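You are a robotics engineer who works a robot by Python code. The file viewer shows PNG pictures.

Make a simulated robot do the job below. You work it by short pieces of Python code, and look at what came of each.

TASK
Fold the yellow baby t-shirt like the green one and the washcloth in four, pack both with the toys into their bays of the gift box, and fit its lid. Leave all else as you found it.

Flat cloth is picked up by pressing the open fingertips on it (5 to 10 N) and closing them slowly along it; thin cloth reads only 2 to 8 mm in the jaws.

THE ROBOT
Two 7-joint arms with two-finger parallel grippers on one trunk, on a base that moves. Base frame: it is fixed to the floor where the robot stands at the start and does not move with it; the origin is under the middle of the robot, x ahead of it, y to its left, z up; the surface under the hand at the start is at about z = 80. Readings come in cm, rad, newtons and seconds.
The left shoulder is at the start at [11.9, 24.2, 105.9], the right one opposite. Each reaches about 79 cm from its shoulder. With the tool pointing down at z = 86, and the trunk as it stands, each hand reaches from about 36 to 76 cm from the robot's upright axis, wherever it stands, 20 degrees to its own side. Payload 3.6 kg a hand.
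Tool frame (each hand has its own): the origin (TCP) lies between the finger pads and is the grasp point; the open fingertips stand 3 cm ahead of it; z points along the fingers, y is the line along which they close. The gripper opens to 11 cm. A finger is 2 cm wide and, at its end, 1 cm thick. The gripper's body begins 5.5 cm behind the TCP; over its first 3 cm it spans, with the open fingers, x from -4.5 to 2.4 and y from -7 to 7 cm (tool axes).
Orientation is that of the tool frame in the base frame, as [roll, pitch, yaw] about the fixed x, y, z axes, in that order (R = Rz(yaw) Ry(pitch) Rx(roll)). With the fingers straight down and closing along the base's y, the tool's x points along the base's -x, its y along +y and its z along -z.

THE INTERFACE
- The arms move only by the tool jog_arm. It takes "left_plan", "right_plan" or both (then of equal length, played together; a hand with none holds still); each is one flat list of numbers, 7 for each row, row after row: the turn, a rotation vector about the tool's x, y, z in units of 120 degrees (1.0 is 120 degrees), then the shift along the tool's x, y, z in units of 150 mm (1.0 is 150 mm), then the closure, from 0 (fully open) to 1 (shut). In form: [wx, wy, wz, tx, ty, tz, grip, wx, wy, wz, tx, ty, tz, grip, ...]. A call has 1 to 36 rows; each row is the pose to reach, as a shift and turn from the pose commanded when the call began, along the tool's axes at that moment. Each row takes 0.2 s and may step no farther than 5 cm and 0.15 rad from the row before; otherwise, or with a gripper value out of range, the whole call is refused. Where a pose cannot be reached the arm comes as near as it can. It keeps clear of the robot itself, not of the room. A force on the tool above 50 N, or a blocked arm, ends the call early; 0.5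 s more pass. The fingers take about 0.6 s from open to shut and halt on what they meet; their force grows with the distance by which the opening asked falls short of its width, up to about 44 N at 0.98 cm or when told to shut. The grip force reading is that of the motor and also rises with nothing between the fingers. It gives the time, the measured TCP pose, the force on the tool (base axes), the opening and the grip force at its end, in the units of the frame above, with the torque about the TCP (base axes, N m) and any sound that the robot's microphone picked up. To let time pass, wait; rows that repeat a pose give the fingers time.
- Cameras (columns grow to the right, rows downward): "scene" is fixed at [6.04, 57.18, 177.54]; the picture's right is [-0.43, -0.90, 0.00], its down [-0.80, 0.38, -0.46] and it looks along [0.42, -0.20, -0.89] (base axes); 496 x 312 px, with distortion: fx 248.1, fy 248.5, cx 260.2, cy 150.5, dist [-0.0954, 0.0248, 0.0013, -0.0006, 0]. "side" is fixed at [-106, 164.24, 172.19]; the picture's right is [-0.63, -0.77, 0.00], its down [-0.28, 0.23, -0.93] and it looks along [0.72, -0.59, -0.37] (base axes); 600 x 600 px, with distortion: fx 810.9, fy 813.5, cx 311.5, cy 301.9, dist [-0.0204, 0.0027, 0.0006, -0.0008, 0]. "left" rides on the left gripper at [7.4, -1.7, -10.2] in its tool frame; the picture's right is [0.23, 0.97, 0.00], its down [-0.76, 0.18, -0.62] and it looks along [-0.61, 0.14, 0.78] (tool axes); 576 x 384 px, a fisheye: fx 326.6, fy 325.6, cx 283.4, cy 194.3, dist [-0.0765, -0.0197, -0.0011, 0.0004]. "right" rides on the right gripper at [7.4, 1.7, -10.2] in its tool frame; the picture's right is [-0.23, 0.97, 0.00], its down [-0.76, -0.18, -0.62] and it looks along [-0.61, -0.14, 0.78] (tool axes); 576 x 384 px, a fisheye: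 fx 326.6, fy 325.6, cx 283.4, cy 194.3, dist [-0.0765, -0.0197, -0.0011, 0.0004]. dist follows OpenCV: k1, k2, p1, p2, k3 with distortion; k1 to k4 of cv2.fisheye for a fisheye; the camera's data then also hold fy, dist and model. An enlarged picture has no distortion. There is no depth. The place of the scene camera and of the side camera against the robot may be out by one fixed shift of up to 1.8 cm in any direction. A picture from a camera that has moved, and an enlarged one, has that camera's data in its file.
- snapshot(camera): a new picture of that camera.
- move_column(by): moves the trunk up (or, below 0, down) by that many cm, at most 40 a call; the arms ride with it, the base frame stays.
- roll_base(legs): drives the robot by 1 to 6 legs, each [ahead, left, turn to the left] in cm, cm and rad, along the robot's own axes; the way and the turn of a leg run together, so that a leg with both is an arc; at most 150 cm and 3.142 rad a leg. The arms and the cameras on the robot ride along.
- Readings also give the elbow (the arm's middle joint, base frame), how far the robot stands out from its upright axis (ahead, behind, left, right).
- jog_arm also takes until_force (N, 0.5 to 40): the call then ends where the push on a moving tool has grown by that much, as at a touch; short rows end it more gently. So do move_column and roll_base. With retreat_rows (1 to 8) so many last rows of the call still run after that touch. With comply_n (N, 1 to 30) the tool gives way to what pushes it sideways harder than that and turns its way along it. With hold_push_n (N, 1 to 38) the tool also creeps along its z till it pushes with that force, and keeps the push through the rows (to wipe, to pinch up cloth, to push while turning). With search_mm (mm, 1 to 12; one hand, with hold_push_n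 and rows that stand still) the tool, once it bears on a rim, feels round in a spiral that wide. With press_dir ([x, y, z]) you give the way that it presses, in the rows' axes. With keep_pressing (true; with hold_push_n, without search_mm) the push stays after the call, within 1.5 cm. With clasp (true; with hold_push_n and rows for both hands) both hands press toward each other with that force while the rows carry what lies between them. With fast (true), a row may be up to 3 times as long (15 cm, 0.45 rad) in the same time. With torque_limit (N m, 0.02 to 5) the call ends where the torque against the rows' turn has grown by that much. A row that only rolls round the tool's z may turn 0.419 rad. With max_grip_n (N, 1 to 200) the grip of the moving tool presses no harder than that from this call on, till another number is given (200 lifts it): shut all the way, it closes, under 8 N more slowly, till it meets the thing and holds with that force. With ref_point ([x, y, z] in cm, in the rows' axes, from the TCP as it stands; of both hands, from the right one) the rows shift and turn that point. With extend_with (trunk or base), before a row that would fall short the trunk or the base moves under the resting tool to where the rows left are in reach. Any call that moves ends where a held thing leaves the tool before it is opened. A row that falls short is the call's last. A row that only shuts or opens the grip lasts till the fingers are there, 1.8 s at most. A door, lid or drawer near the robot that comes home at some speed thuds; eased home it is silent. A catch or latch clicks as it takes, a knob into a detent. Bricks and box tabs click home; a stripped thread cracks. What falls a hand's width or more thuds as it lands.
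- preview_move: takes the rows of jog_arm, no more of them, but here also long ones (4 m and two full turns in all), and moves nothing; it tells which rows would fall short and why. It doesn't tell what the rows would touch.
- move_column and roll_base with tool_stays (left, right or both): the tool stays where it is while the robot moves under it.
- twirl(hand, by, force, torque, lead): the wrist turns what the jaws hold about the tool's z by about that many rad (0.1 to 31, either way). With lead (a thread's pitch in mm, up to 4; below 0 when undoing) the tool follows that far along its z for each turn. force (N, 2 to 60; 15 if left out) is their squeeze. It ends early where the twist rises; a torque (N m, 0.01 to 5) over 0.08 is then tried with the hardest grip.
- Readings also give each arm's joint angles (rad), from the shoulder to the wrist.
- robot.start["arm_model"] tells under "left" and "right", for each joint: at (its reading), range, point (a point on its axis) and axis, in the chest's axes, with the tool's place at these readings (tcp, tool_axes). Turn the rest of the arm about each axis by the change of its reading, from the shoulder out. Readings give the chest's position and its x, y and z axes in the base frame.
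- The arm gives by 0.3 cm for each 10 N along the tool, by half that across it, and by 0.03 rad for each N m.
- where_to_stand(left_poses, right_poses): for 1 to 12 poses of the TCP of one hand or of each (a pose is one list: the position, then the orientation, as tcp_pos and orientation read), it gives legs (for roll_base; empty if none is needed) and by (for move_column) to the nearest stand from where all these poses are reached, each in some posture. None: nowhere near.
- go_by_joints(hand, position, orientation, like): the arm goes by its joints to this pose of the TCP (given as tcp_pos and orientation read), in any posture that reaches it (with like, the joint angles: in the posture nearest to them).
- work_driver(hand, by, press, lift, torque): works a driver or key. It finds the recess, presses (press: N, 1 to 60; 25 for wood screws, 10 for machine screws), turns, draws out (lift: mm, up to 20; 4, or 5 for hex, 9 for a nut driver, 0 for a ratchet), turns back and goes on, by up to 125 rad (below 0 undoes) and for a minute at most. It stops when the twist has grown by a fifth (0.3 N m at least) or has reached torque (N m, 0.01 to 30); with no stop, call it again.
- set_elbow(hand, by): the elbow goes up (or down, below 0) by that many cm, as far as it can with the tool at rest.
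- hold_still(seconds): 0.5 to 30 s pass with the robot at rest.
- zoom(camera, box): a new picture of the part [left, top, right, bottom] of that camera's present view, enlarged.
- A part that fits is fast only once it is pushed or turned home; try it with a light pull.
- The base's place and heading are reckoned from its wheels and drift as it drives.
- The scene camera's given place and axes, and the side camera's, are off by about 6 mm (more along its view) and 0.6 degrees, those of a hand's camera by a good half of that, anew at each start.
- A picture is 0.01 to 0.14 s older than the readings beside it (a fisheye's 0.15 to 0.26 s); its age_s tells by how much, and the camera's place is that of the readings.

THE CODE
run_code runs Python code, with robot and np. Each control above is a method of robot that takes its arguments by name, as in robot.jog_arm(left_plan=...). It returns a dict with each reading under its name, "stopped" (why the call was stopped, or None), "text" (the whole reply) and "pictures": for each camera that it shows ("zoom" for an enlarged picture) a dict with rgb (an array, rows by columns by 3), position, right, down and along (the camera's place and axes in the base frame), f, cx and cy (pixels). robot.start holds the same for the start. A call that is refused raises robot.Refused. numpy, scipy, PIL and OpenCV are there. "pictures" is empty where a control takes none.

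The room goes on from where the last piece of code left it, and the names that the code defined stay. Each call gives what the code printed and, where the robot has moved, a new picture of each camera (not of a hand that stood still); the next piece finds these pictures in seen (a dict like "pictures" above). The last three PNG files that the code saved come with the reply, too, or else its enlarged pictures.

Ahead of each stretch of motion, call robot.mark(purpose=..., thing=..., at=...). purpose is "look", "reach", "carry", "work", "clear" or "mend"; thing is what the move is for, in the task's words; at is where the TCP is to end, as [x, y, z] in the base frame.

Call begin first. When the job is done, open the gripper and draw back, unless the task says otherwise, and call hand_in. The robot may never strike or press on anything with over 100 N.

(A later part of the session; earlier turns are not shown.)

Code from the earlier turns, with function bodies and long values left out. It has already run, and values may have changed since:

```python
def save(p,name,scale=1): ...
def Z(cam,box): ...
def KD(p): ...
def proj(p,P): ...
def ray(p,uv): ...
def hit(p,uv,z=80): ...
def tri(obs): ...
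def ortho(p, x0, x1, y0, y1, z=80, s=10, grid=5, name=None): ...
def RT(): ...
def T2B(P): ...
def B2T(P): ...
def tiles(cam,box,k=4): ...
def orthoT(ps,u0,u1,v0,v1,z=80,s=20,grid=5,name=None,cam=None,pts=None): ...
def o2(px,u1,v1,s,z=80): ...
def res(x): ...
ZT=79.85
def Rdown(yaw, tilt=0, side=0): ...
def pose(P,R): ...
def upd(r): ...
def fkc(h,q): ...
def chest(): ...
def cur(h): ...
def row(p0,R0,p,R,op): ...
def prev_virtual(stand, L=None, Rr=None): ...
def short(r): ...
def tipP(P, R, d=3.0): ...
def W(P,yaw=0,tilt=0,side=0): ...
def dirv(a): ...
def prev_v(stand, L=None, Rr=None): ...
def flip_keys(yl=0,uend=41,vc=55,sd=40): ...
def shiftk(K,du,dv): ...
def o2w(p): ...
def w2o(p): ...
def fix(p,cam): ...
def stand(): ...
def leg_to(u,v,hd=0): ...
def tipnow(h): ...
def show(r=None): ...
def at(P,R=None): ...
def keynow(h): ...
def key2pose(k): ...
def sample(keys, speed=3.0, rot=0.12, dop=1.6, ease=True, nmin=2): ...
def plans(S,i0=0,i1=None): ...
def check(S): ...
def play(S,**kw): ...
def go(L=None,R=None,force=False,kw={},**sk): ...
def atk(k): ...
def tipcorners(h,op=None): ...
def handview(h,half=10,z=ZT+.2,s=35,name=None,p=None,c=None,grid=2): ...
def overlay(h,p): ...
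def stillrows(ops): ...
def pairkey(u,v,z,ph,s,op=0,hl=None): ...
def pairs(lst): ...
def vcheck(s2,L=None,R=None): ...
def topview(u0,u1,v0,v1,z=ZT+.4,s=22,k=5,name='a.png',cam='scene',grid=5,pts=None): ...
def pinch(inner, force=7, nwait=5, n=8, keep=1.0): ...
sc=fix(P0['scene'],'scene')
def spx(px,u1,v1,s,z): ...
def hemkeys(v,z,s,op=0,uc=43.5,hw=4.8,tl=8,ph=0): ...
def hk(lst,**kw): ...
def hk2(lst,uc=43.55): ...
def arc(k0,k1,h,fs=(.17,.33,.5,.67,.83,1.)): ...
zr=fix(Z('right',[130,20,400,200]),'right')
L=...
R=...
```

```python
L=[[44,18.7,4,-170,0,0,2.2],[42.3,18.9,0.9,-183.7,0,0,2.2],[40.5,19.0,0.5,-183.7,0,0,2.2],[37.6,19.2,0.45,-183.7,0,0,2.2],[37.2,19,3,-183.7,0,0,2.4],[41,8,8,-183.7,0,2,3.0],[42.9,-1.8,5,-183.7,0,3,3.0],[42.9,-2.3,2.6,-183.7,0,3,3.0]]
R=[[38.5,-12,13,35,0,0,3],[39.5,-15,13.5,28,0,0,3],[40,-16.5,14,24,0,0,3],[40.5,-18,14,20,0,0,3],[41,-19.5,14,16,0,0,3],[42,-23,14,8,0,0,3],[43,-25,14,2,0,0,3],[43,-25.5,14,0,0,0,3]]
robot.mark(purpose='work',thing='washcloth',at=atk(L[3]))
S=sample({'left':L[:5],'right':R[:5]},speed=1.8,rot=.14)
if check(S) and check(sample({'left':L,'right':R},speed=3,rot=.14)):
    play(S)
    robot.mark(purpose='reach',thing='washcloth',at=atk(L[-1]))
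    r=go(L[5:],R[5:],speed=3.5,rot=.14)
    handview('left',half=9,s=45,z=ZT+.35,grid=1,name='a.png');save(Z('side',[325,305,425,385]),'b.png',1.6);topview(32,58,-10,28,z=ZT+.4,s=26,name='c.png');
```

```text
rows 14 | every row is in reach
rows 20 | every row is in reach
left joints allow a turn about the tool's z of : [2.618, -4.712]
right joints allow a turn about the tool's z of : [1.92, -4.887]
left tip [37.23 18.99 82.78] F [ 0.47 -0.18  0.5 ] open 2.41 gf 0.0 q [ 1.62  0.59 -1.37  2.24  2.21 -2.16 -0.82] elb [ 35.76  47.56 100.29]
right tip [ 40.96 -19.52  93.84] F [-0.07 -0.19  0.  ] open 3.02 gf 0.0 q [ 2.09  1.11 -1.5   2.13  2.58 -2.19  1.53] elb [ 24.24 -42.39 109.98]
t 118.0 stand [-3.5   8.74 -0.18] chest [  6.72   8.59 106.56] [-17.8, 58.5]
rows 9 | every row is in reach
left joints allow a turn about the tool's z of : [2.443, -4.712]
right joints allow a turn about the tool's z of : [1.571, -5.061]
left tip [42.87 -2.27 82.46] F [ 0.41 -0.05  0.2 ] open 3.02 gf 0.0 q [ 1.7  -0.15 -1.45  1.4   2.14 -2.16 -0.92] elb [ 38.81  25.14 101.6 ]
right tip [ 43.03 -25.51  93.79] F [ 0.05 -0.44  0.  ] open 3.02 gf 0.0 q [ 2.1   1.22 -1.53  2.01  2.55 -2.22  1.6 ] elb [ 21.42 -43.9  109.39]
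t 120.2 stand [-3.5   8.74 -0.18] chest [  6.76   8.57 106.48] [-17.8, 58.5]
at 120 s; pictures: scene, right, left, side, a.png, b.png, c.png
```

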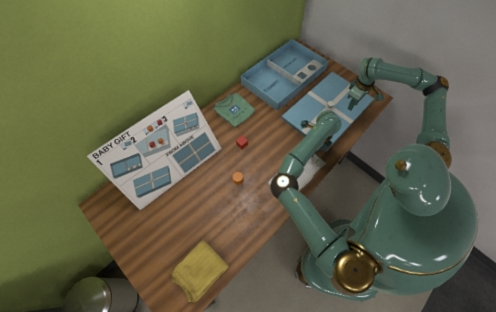

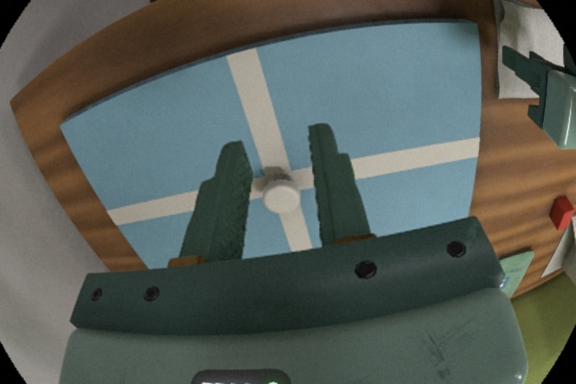

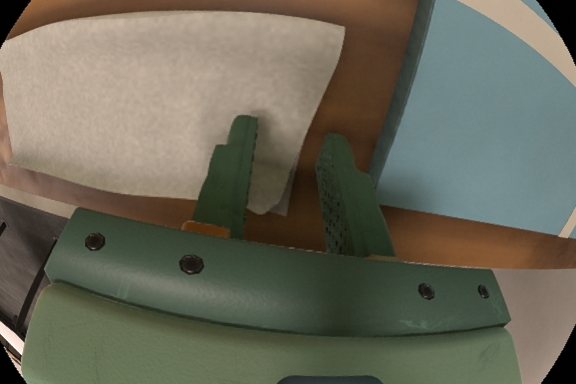

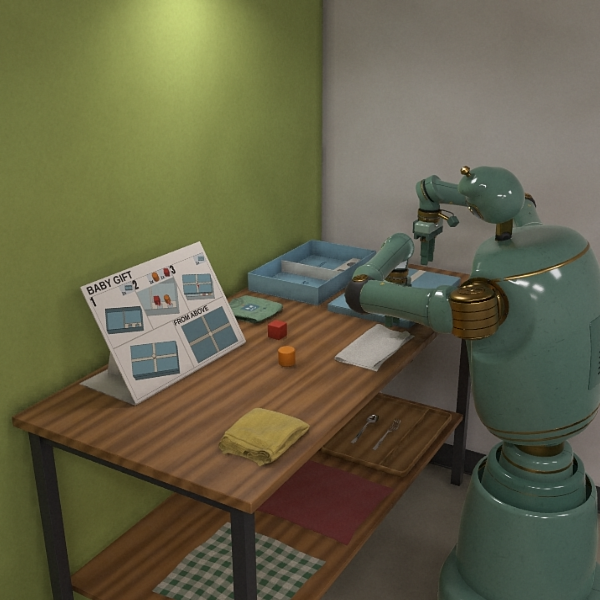

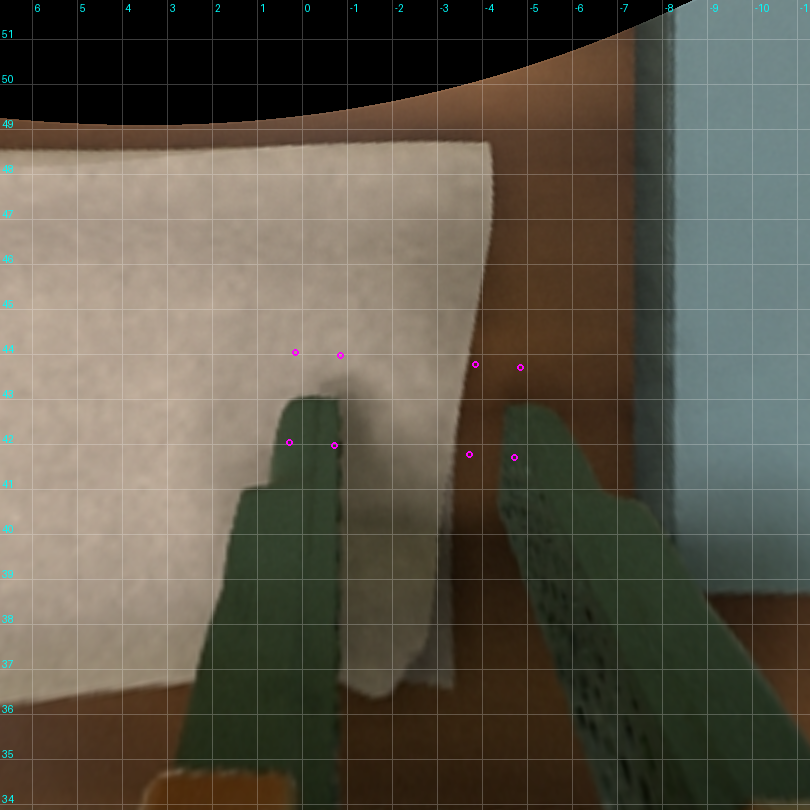

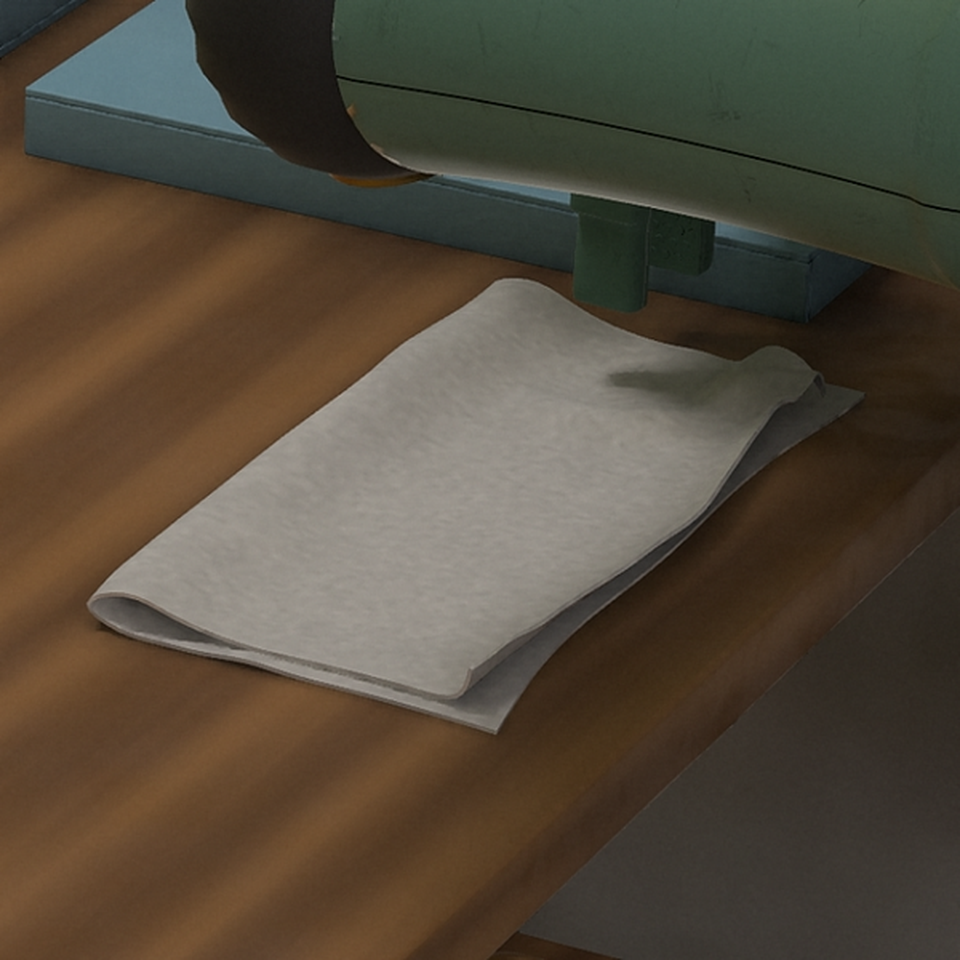

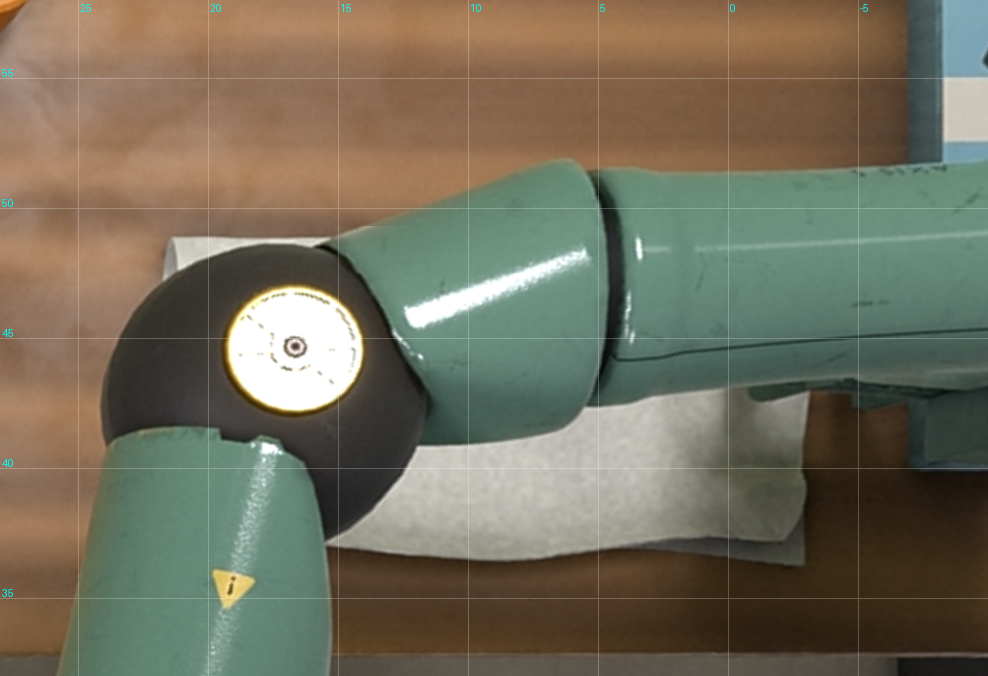

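```python
zs=fix(Z('side',[325,305,425,385]),'side')
print(B2T(hit(zs,np.array([[497,733],[863,392],[105,627]])/1.6,ZT+.15)))
L=[[42.6,-2.2,0.8,-184,0,4,3.0]]
robot.mark(purpose='reach',thing='washcloth',at=atk(L[-1]))
r=go(L,None,speed=1.5)
r=pinch({'left':(0.05,1)},keep=1.0)
save(Z('left',[150,0,420,230]),'b.png',1.5);save(Z('side',[345,305,425,375]),'c.png',1.6)
```

```text
[[36.08 22.12 80.  ]
 [36.4  -3.21 80.  ]
 [48.08 21.75 80.  ]]
rows 3 | every row is in reach
left joints allow a turn about the tool's z of : [2.443, -4.538]
left tip [42.63 -2.29 80.62] F [0.26 0.12 0.6 ] open 3.02 gf 0.0 q [ 1.65 -0.16 -1.46  1.39  2.1  -2.18 -0.92] elb [ 38.44  24.76 100.2 ]
right tip [ 43.03 -25.5   93.77] F [ 0.12 -0.26 -0.1 ] open 3.02 gf 0.0 q [ 2.09  1.21 -1.53  2.01  2.55 -2.22  1.59] elb [ 21.42 -43.9  109.39]
t 121.3 stand [-3.5   8.74 -0.18] chest [  6.73   8.57 106.57] [-17.8, 58.5]
left joints allow a turn about the tool's z of : [2.443, -4.712]
left tip [42.68 -0.91 80.23] F [ 1.14 -0.65  7.3 ] open 0.25 gf 44.4 q [ 1.64 -0.11 -1.46  1.44  2.09 -2.17 -0.92] elb [38.69 26.25 99.8 ]
right tip [ 42.99 -25.48  93.8 ] F [-0.01 -0.32  0.1 ] open 3.02 gf 0.1 q [ 2.09  1.21 -1.53  2.01  2.55 -2.22  1.59] elb [ 21.42 -43.9  109.39]
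t 124.4 stand [-3.49  8.74 -0.18] chest [  6.67   8.59 106.58] [-17.8, 58.5]
at 125 s; pictures: scene, left, side, b.png, c.png
```

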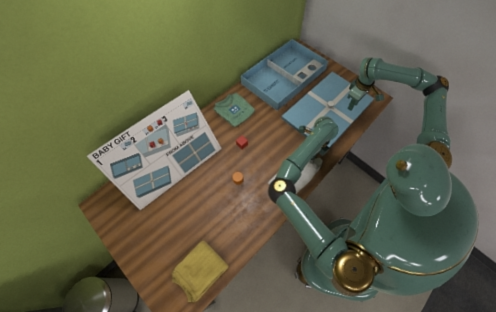

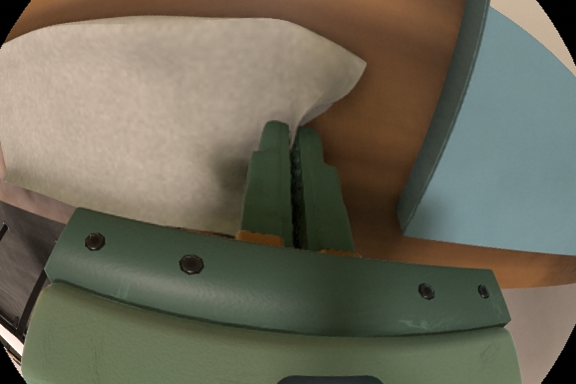

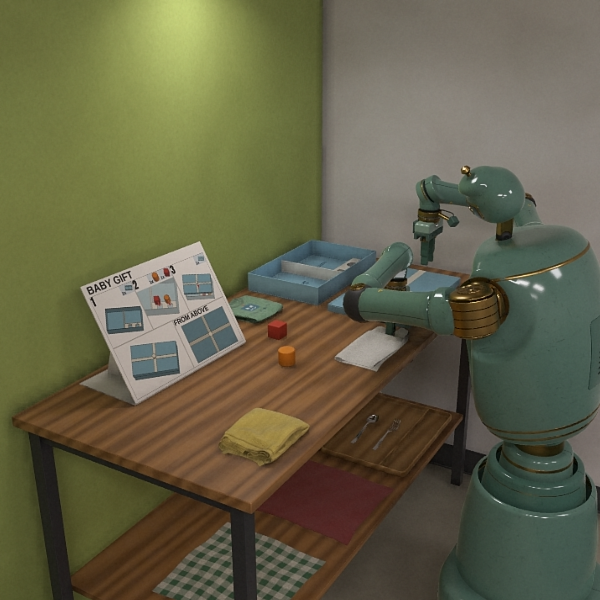

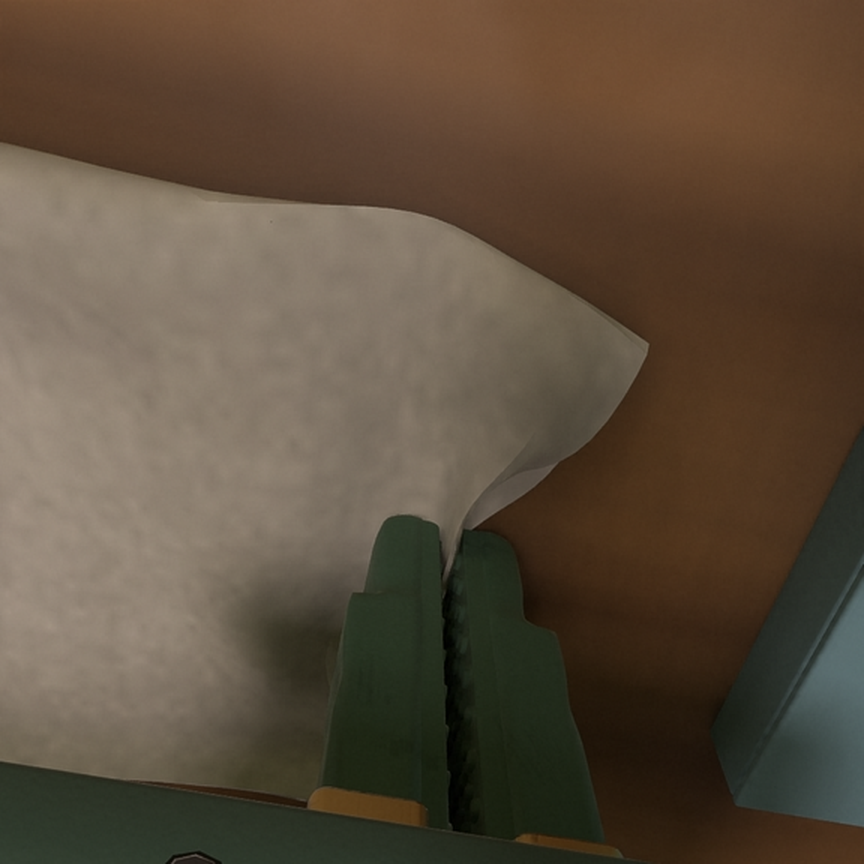

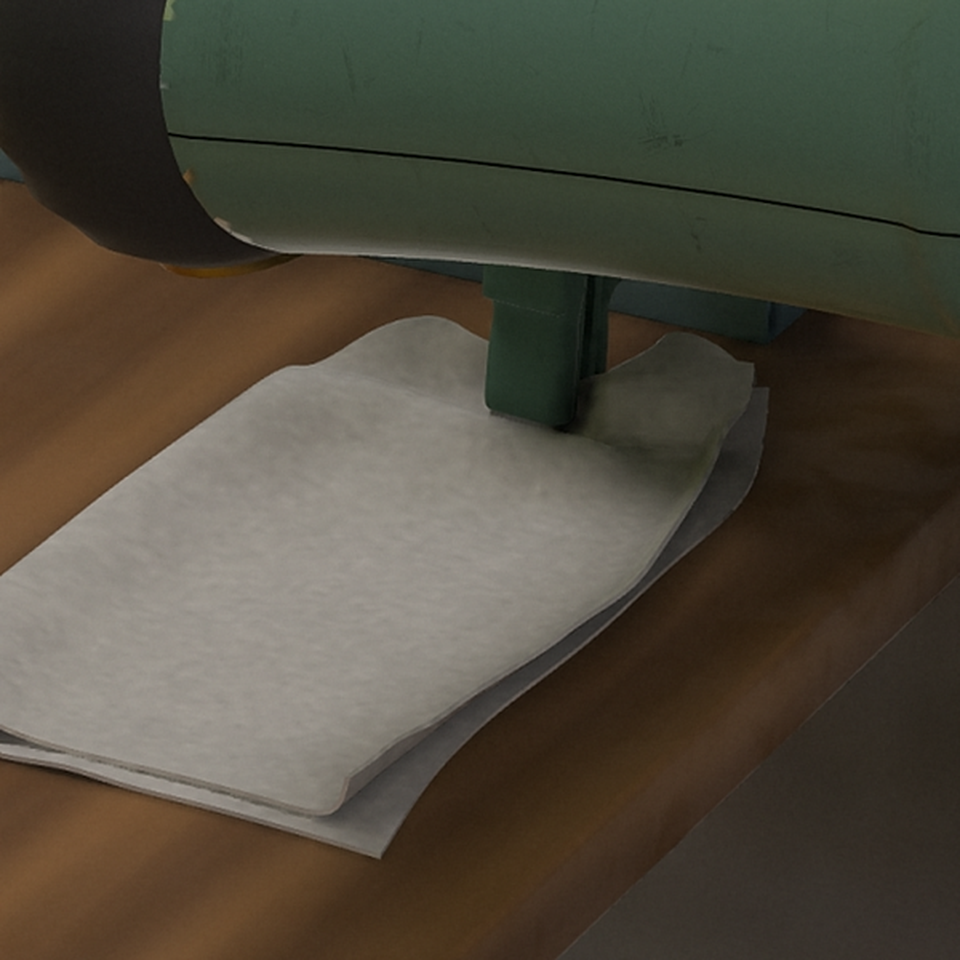

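```python
L=[[42.65,0.3,3.8,-184,0,0,0],[42.6,4,7.2,-184,0,-8,0],[42.5,9,8.3,-183.5,0,-18,0],[42.45,14,6.6,-183,0,-30,0],[42.4,17.3,4.0,-183,0,-38,0]]
robot.mark(purpose='work',thing='washcloth',at=atk([42.4,19.2,2.4,-183,0,-40,0]))
r=go(L,None,speed=2.0,rot=.1)
handview('left',half=11,s=38,z=ZT+.35,grid=1,name='a.png',c=[42.5,15]);save(Z('side',[320,305,410,385]),'b.png',1.6);save(Z('right',[400,0,576,170]),'c.png',1.5)
```

```text
rows 14 | every row is in reach
left joints allow a turn about the tool's z of : [1.92, -4.887]
left tip [42.36 17.39 83.62] F [0.4  0.49 0.  ] open 0.22 gf 43.4 q [ 1.04  0.74 -0.74  2.12  2.04 -1.74 -1.56] elb [27.18 52.33 89.9 ]
right tip [ 43.01 -25.48  93.81] F [-0.05 -0.41  0.  ] open 3.02 gf 0.1 q [ 2.1   1.22 -1.53  2.01  2.56 -2.22  1.6 ] elb [ 21.53 -43.91 109.4 ]
t 127.7 stand [-3.5   8.74 -0.18] chest [  6.76   8.6  106.47] [-17.8, 58.5]
at 128 s; pictures: scene, left, side, a.png, b.png, c.png
```

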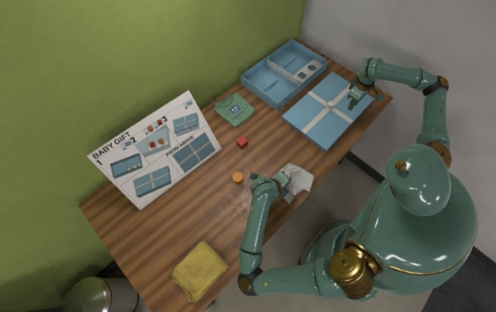

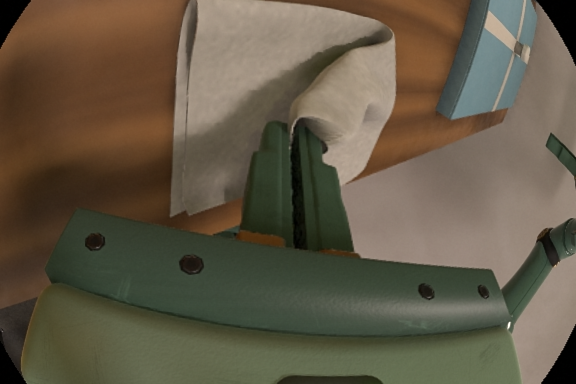

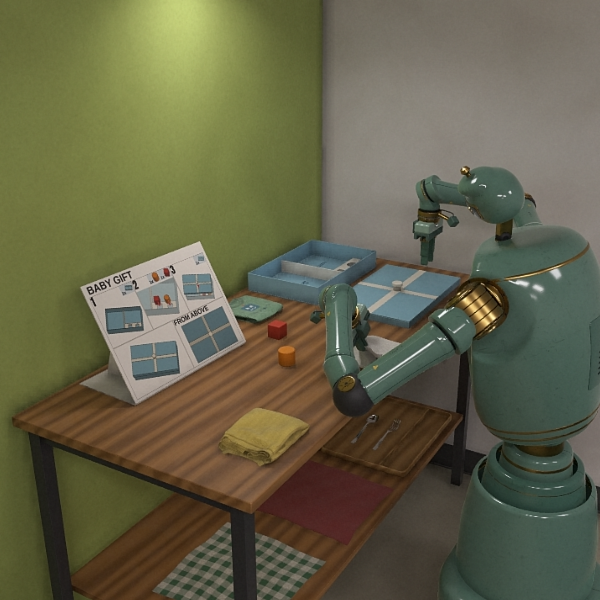

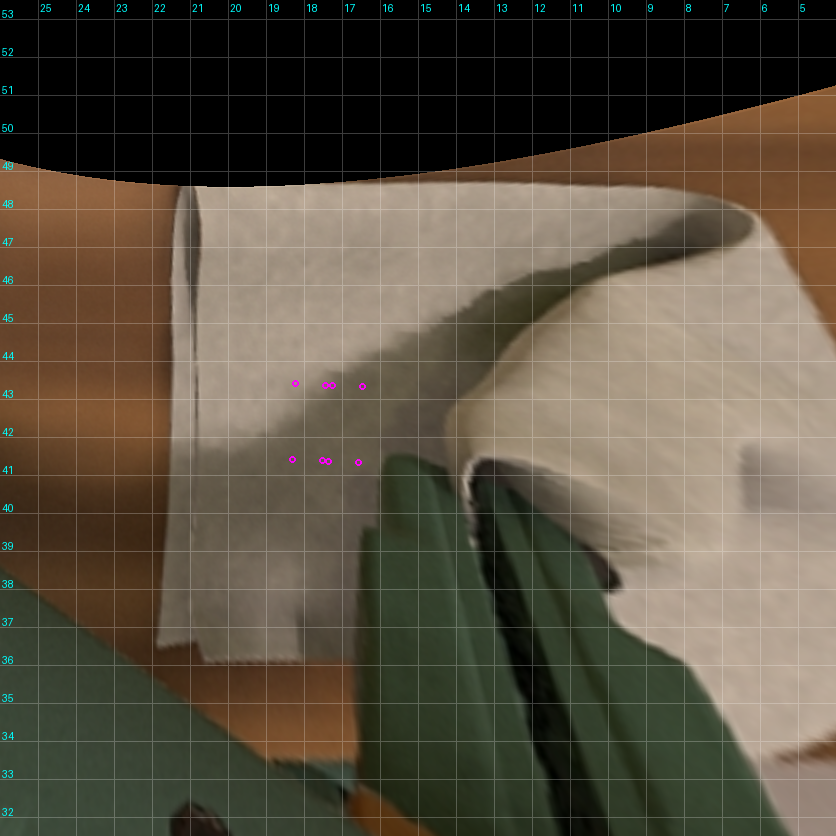

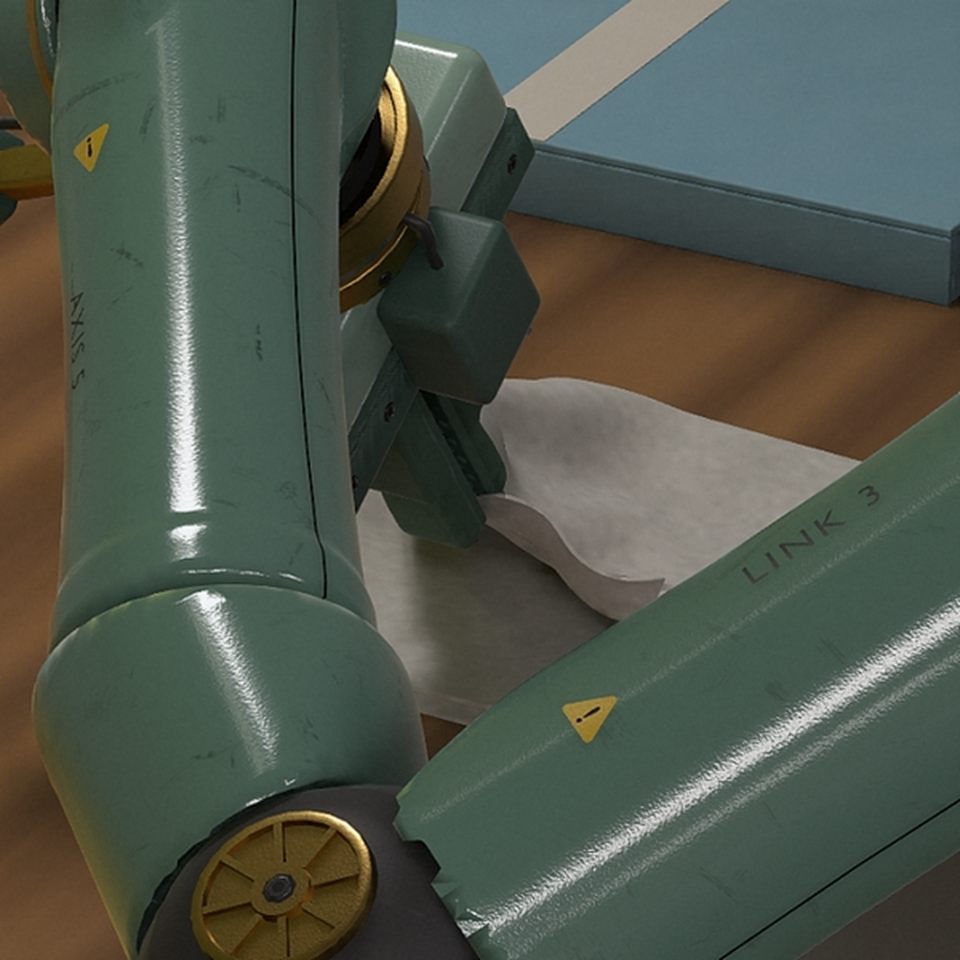

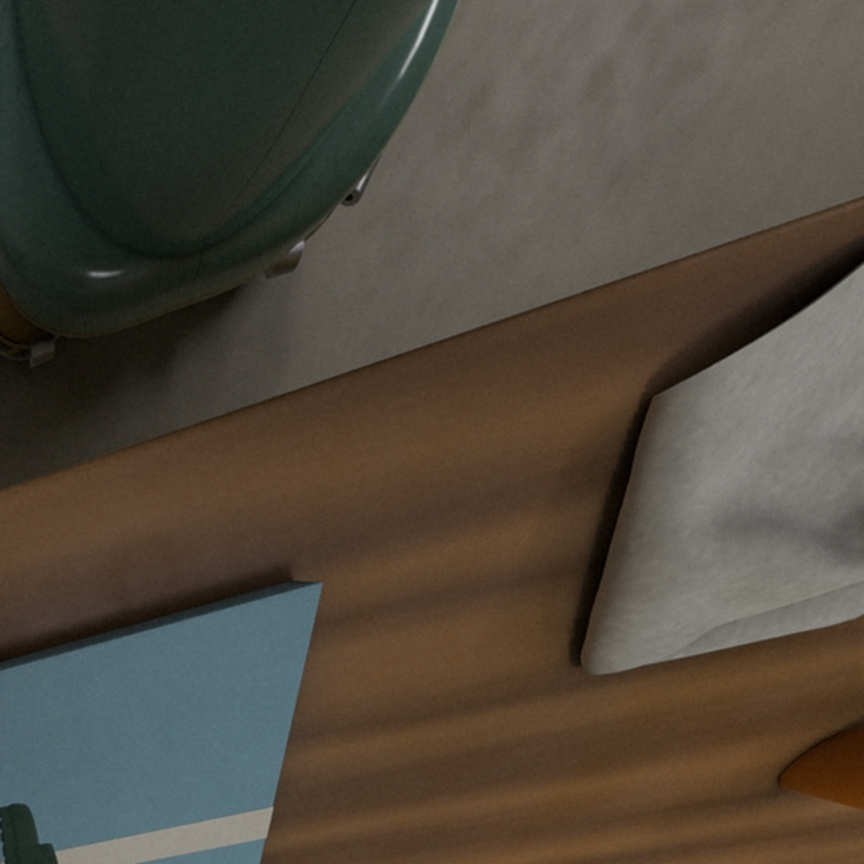

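```python
topview(30,55,-3,28,z=ZT+1,s=32,name='a.png');save(Z('left',[230,10,430,210]),'b.png',1.6)
```

```text
at 128 s; pictures: a.png, b.png
```

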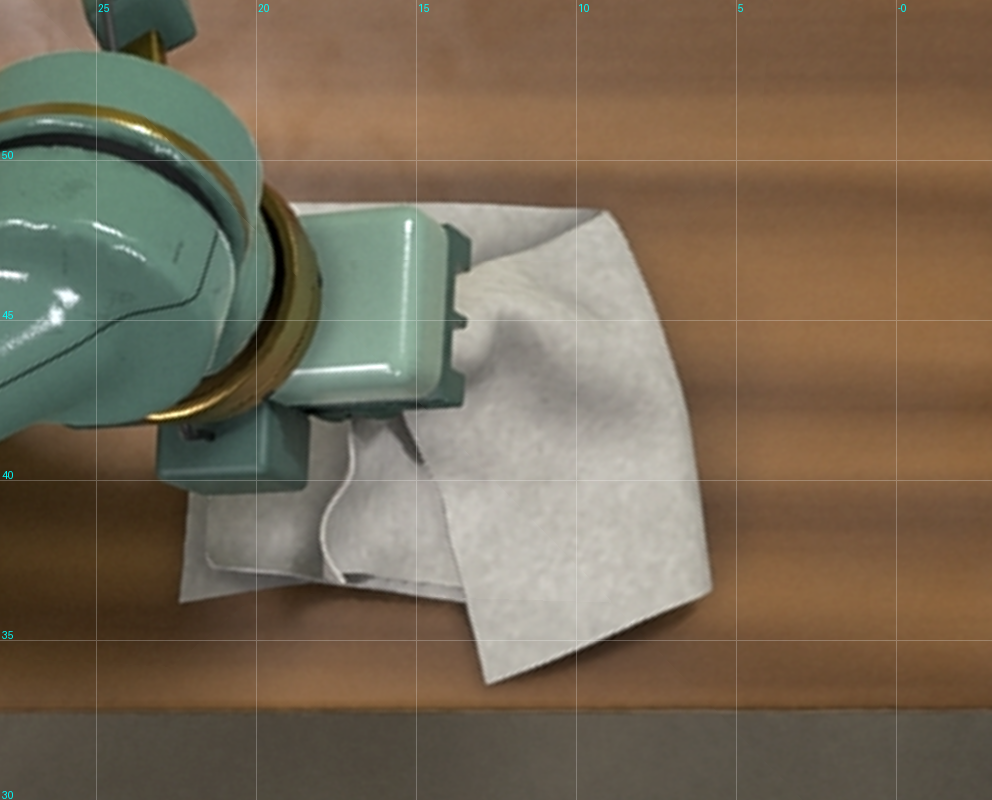

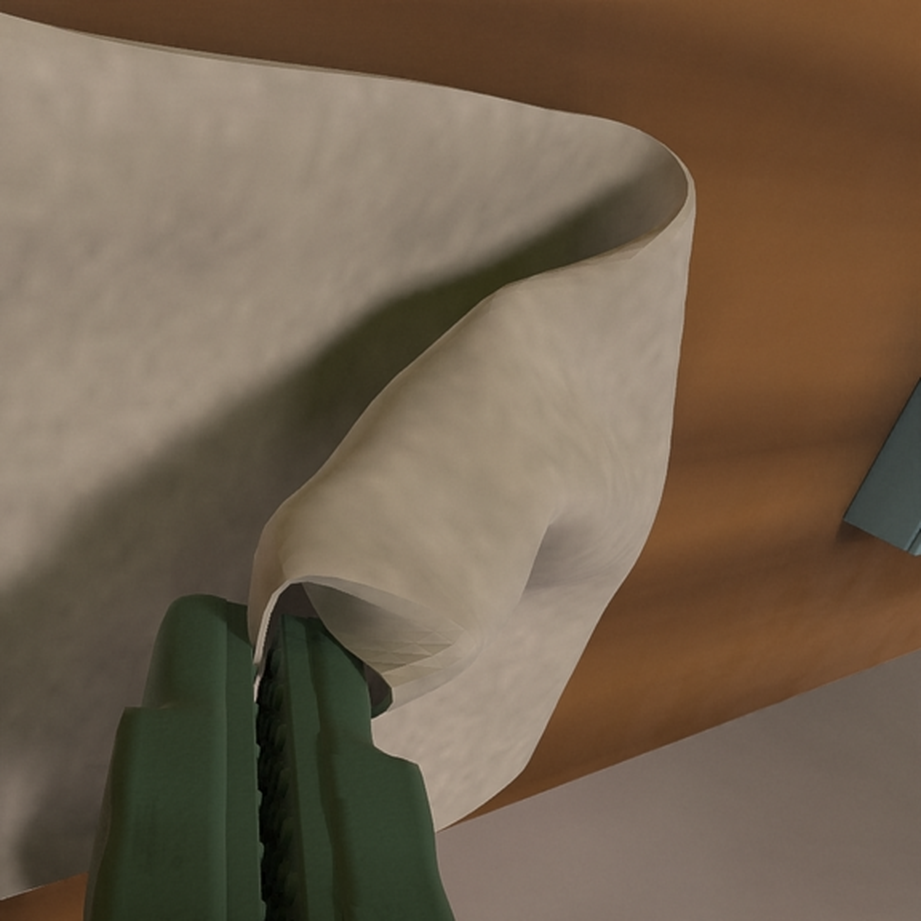

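```python
L=[[42.45,14,6.8,-183,0,-30,0],[42.5,9,8.6,-183.5,0,-18,0],[42.6,4,7.4,-184,0,-6,0],[42.65,0.3,4.0,-184,0,4,0],[42.7,-1.0,1.4,-184,0,10,0]]
robot.mark(purpose='mend',thing='washcloth',at=atk(L[-1]))
r=go(L,None,speed=2.0,rot=.1)
handview('left',half=11,s=38,z=ZT+.35,grid=1,name='a.png',c=[42.5,3]);save(Z('side',[330,305,425,380]),'b.png',1.6);save(Z('right',[400,0,576,170]),'c.png',1.5)
```

```text
rows 14 | every row is in reach
left joints allow a turn about the tool's z of : [2.443, -4.538]
left tip [42.7  -1.08 81.27] F [ 0.12 -0.26  0.7 ] open 0.22 gf 44.5 q [ 1.72 -0.19 -1.52  1.35  2.21 -2.23 -0.89] elb [ 38.56  23.94 102.31]
right tip [ 43.02 -25.49  93.79] F [ 0.27 -0.42  0.2 ] open 3.02 gf 0.0 q [ 2.1   1.21 -1.53  2.01  2.55 -2.22  1.6 ] elb [ 21.53 -43.91 109.4 ]
t 130.9 stand [-3.5   8.74 -0.18] chest [  6.74   8.56 106.54] [-17.8, 58.5]
at 131 s; pictures: scene, left, side, a.png, b.png, c.png
```

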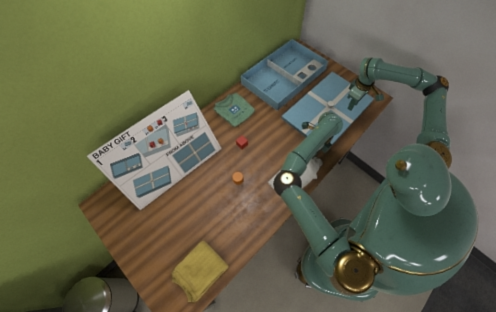

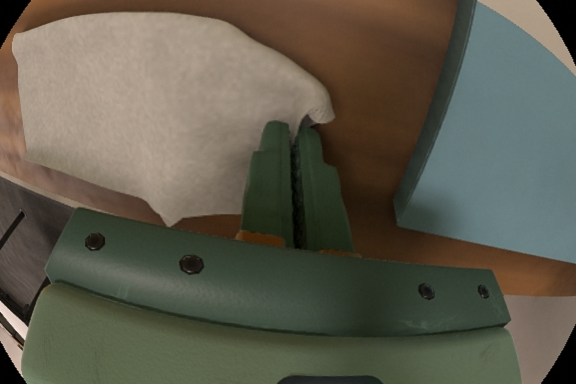

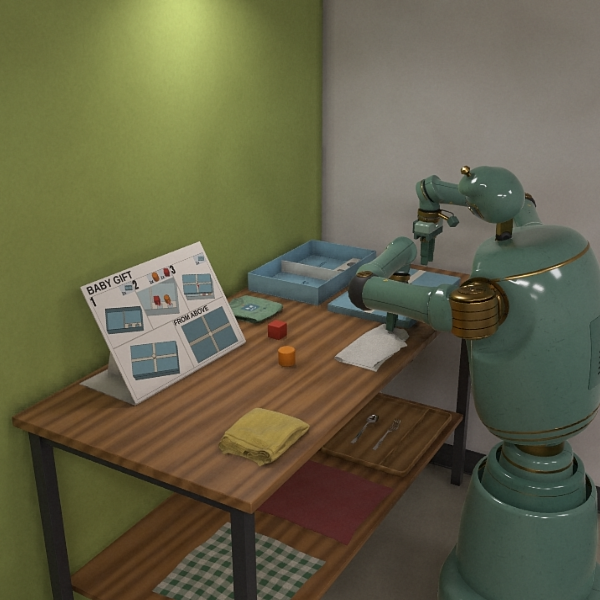

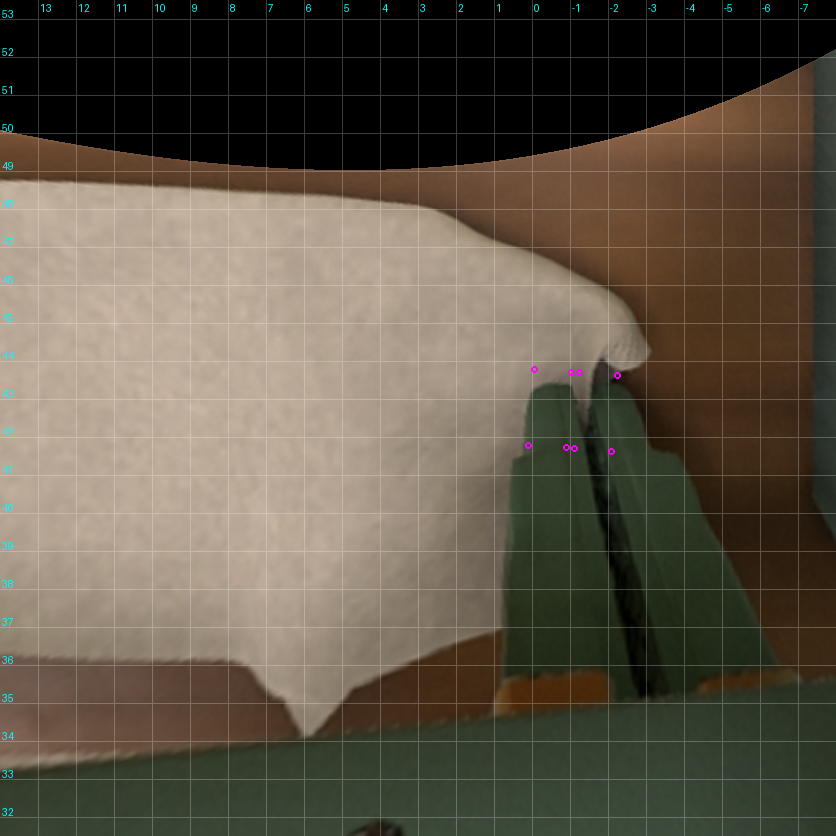

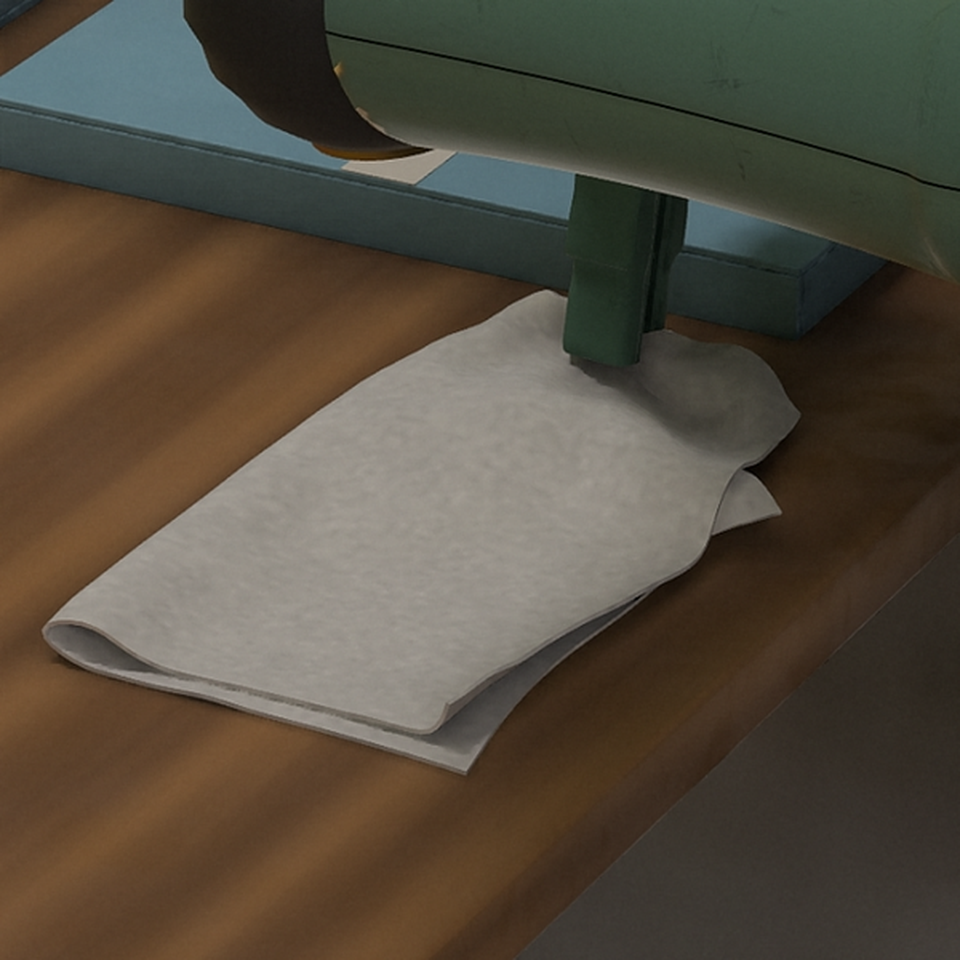

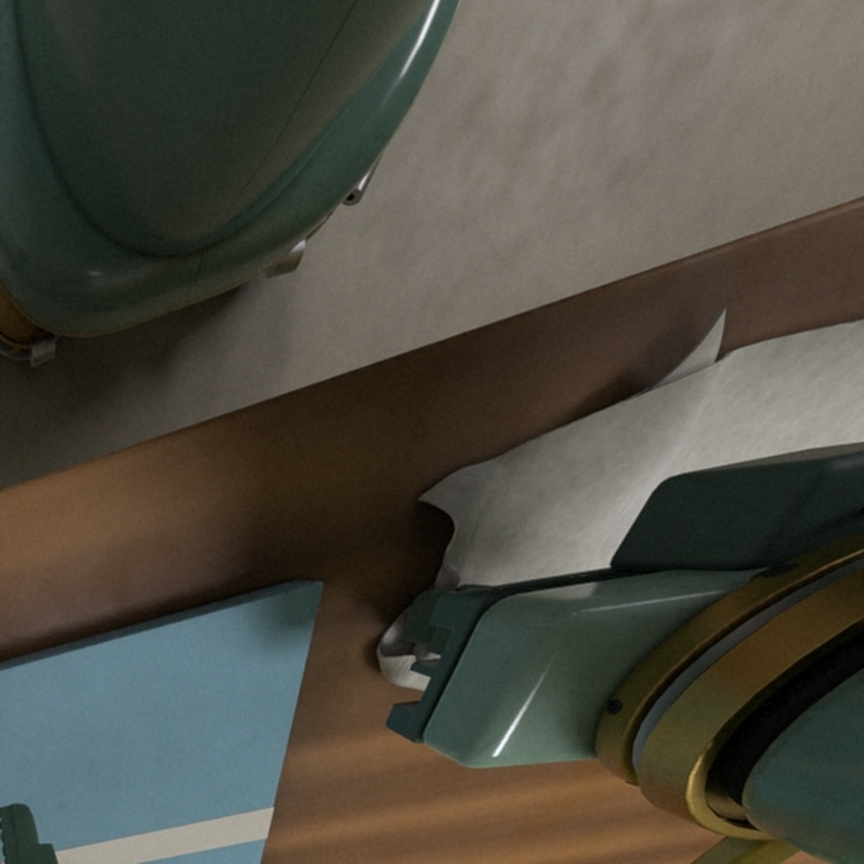

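```python
L=[[42.7,-1.6,1.5,-184,0,10,2.2],[42.7,-3.2,2.2,-184,0,6,2.6],[43,-2,8,-180,0,0,3],[45,18,13,-150,0,0,4],[46,40,13,-120,0,0,5]]
robot.mark(purpose='mend',thing='washcloth',at=atk(L[-1]))
r=go(L,None,speed=3.5,rot=.14,dop=1.1)
topview(30,55,-8,28,z=ZT+.5,s=32,name='a.png');save(Z('side',[330,305,425,380]),'b.png',1.6);save(Z('right',[440,0,576,130]),'c.png',1.5)
```

```text
rows 18 | every row is in reach
left joints allow a turn about the tool's z of : [2.967, -3.84]
left tip [45.95 39.98 92.93] F [-0.26 -0.12  0.2 ] open 4.93 gf 0.0 q [ 2.01  1.11 -1.47  1.94  2.51 -2.21 -0.46] elb [ 25.12  59.3  108.8 ]
right tip [ 43.01 -25.46  93.81] F [ 0.05 -0.44  0.1 ] open 3.02 gf 0.2 q [ 2.1   1.22 -1.53  2.01  2.56 -2.22  1.6 ] elb [ 21.53 -43.91 109.4 ]
t 135.0 stand [-3.5   8.74 -0.18] chest [  6.76   8.6  106.44] [-17.8, 58.5]
at 135 s; pictures: scene, left, side, a.png, b.png, c.png
```

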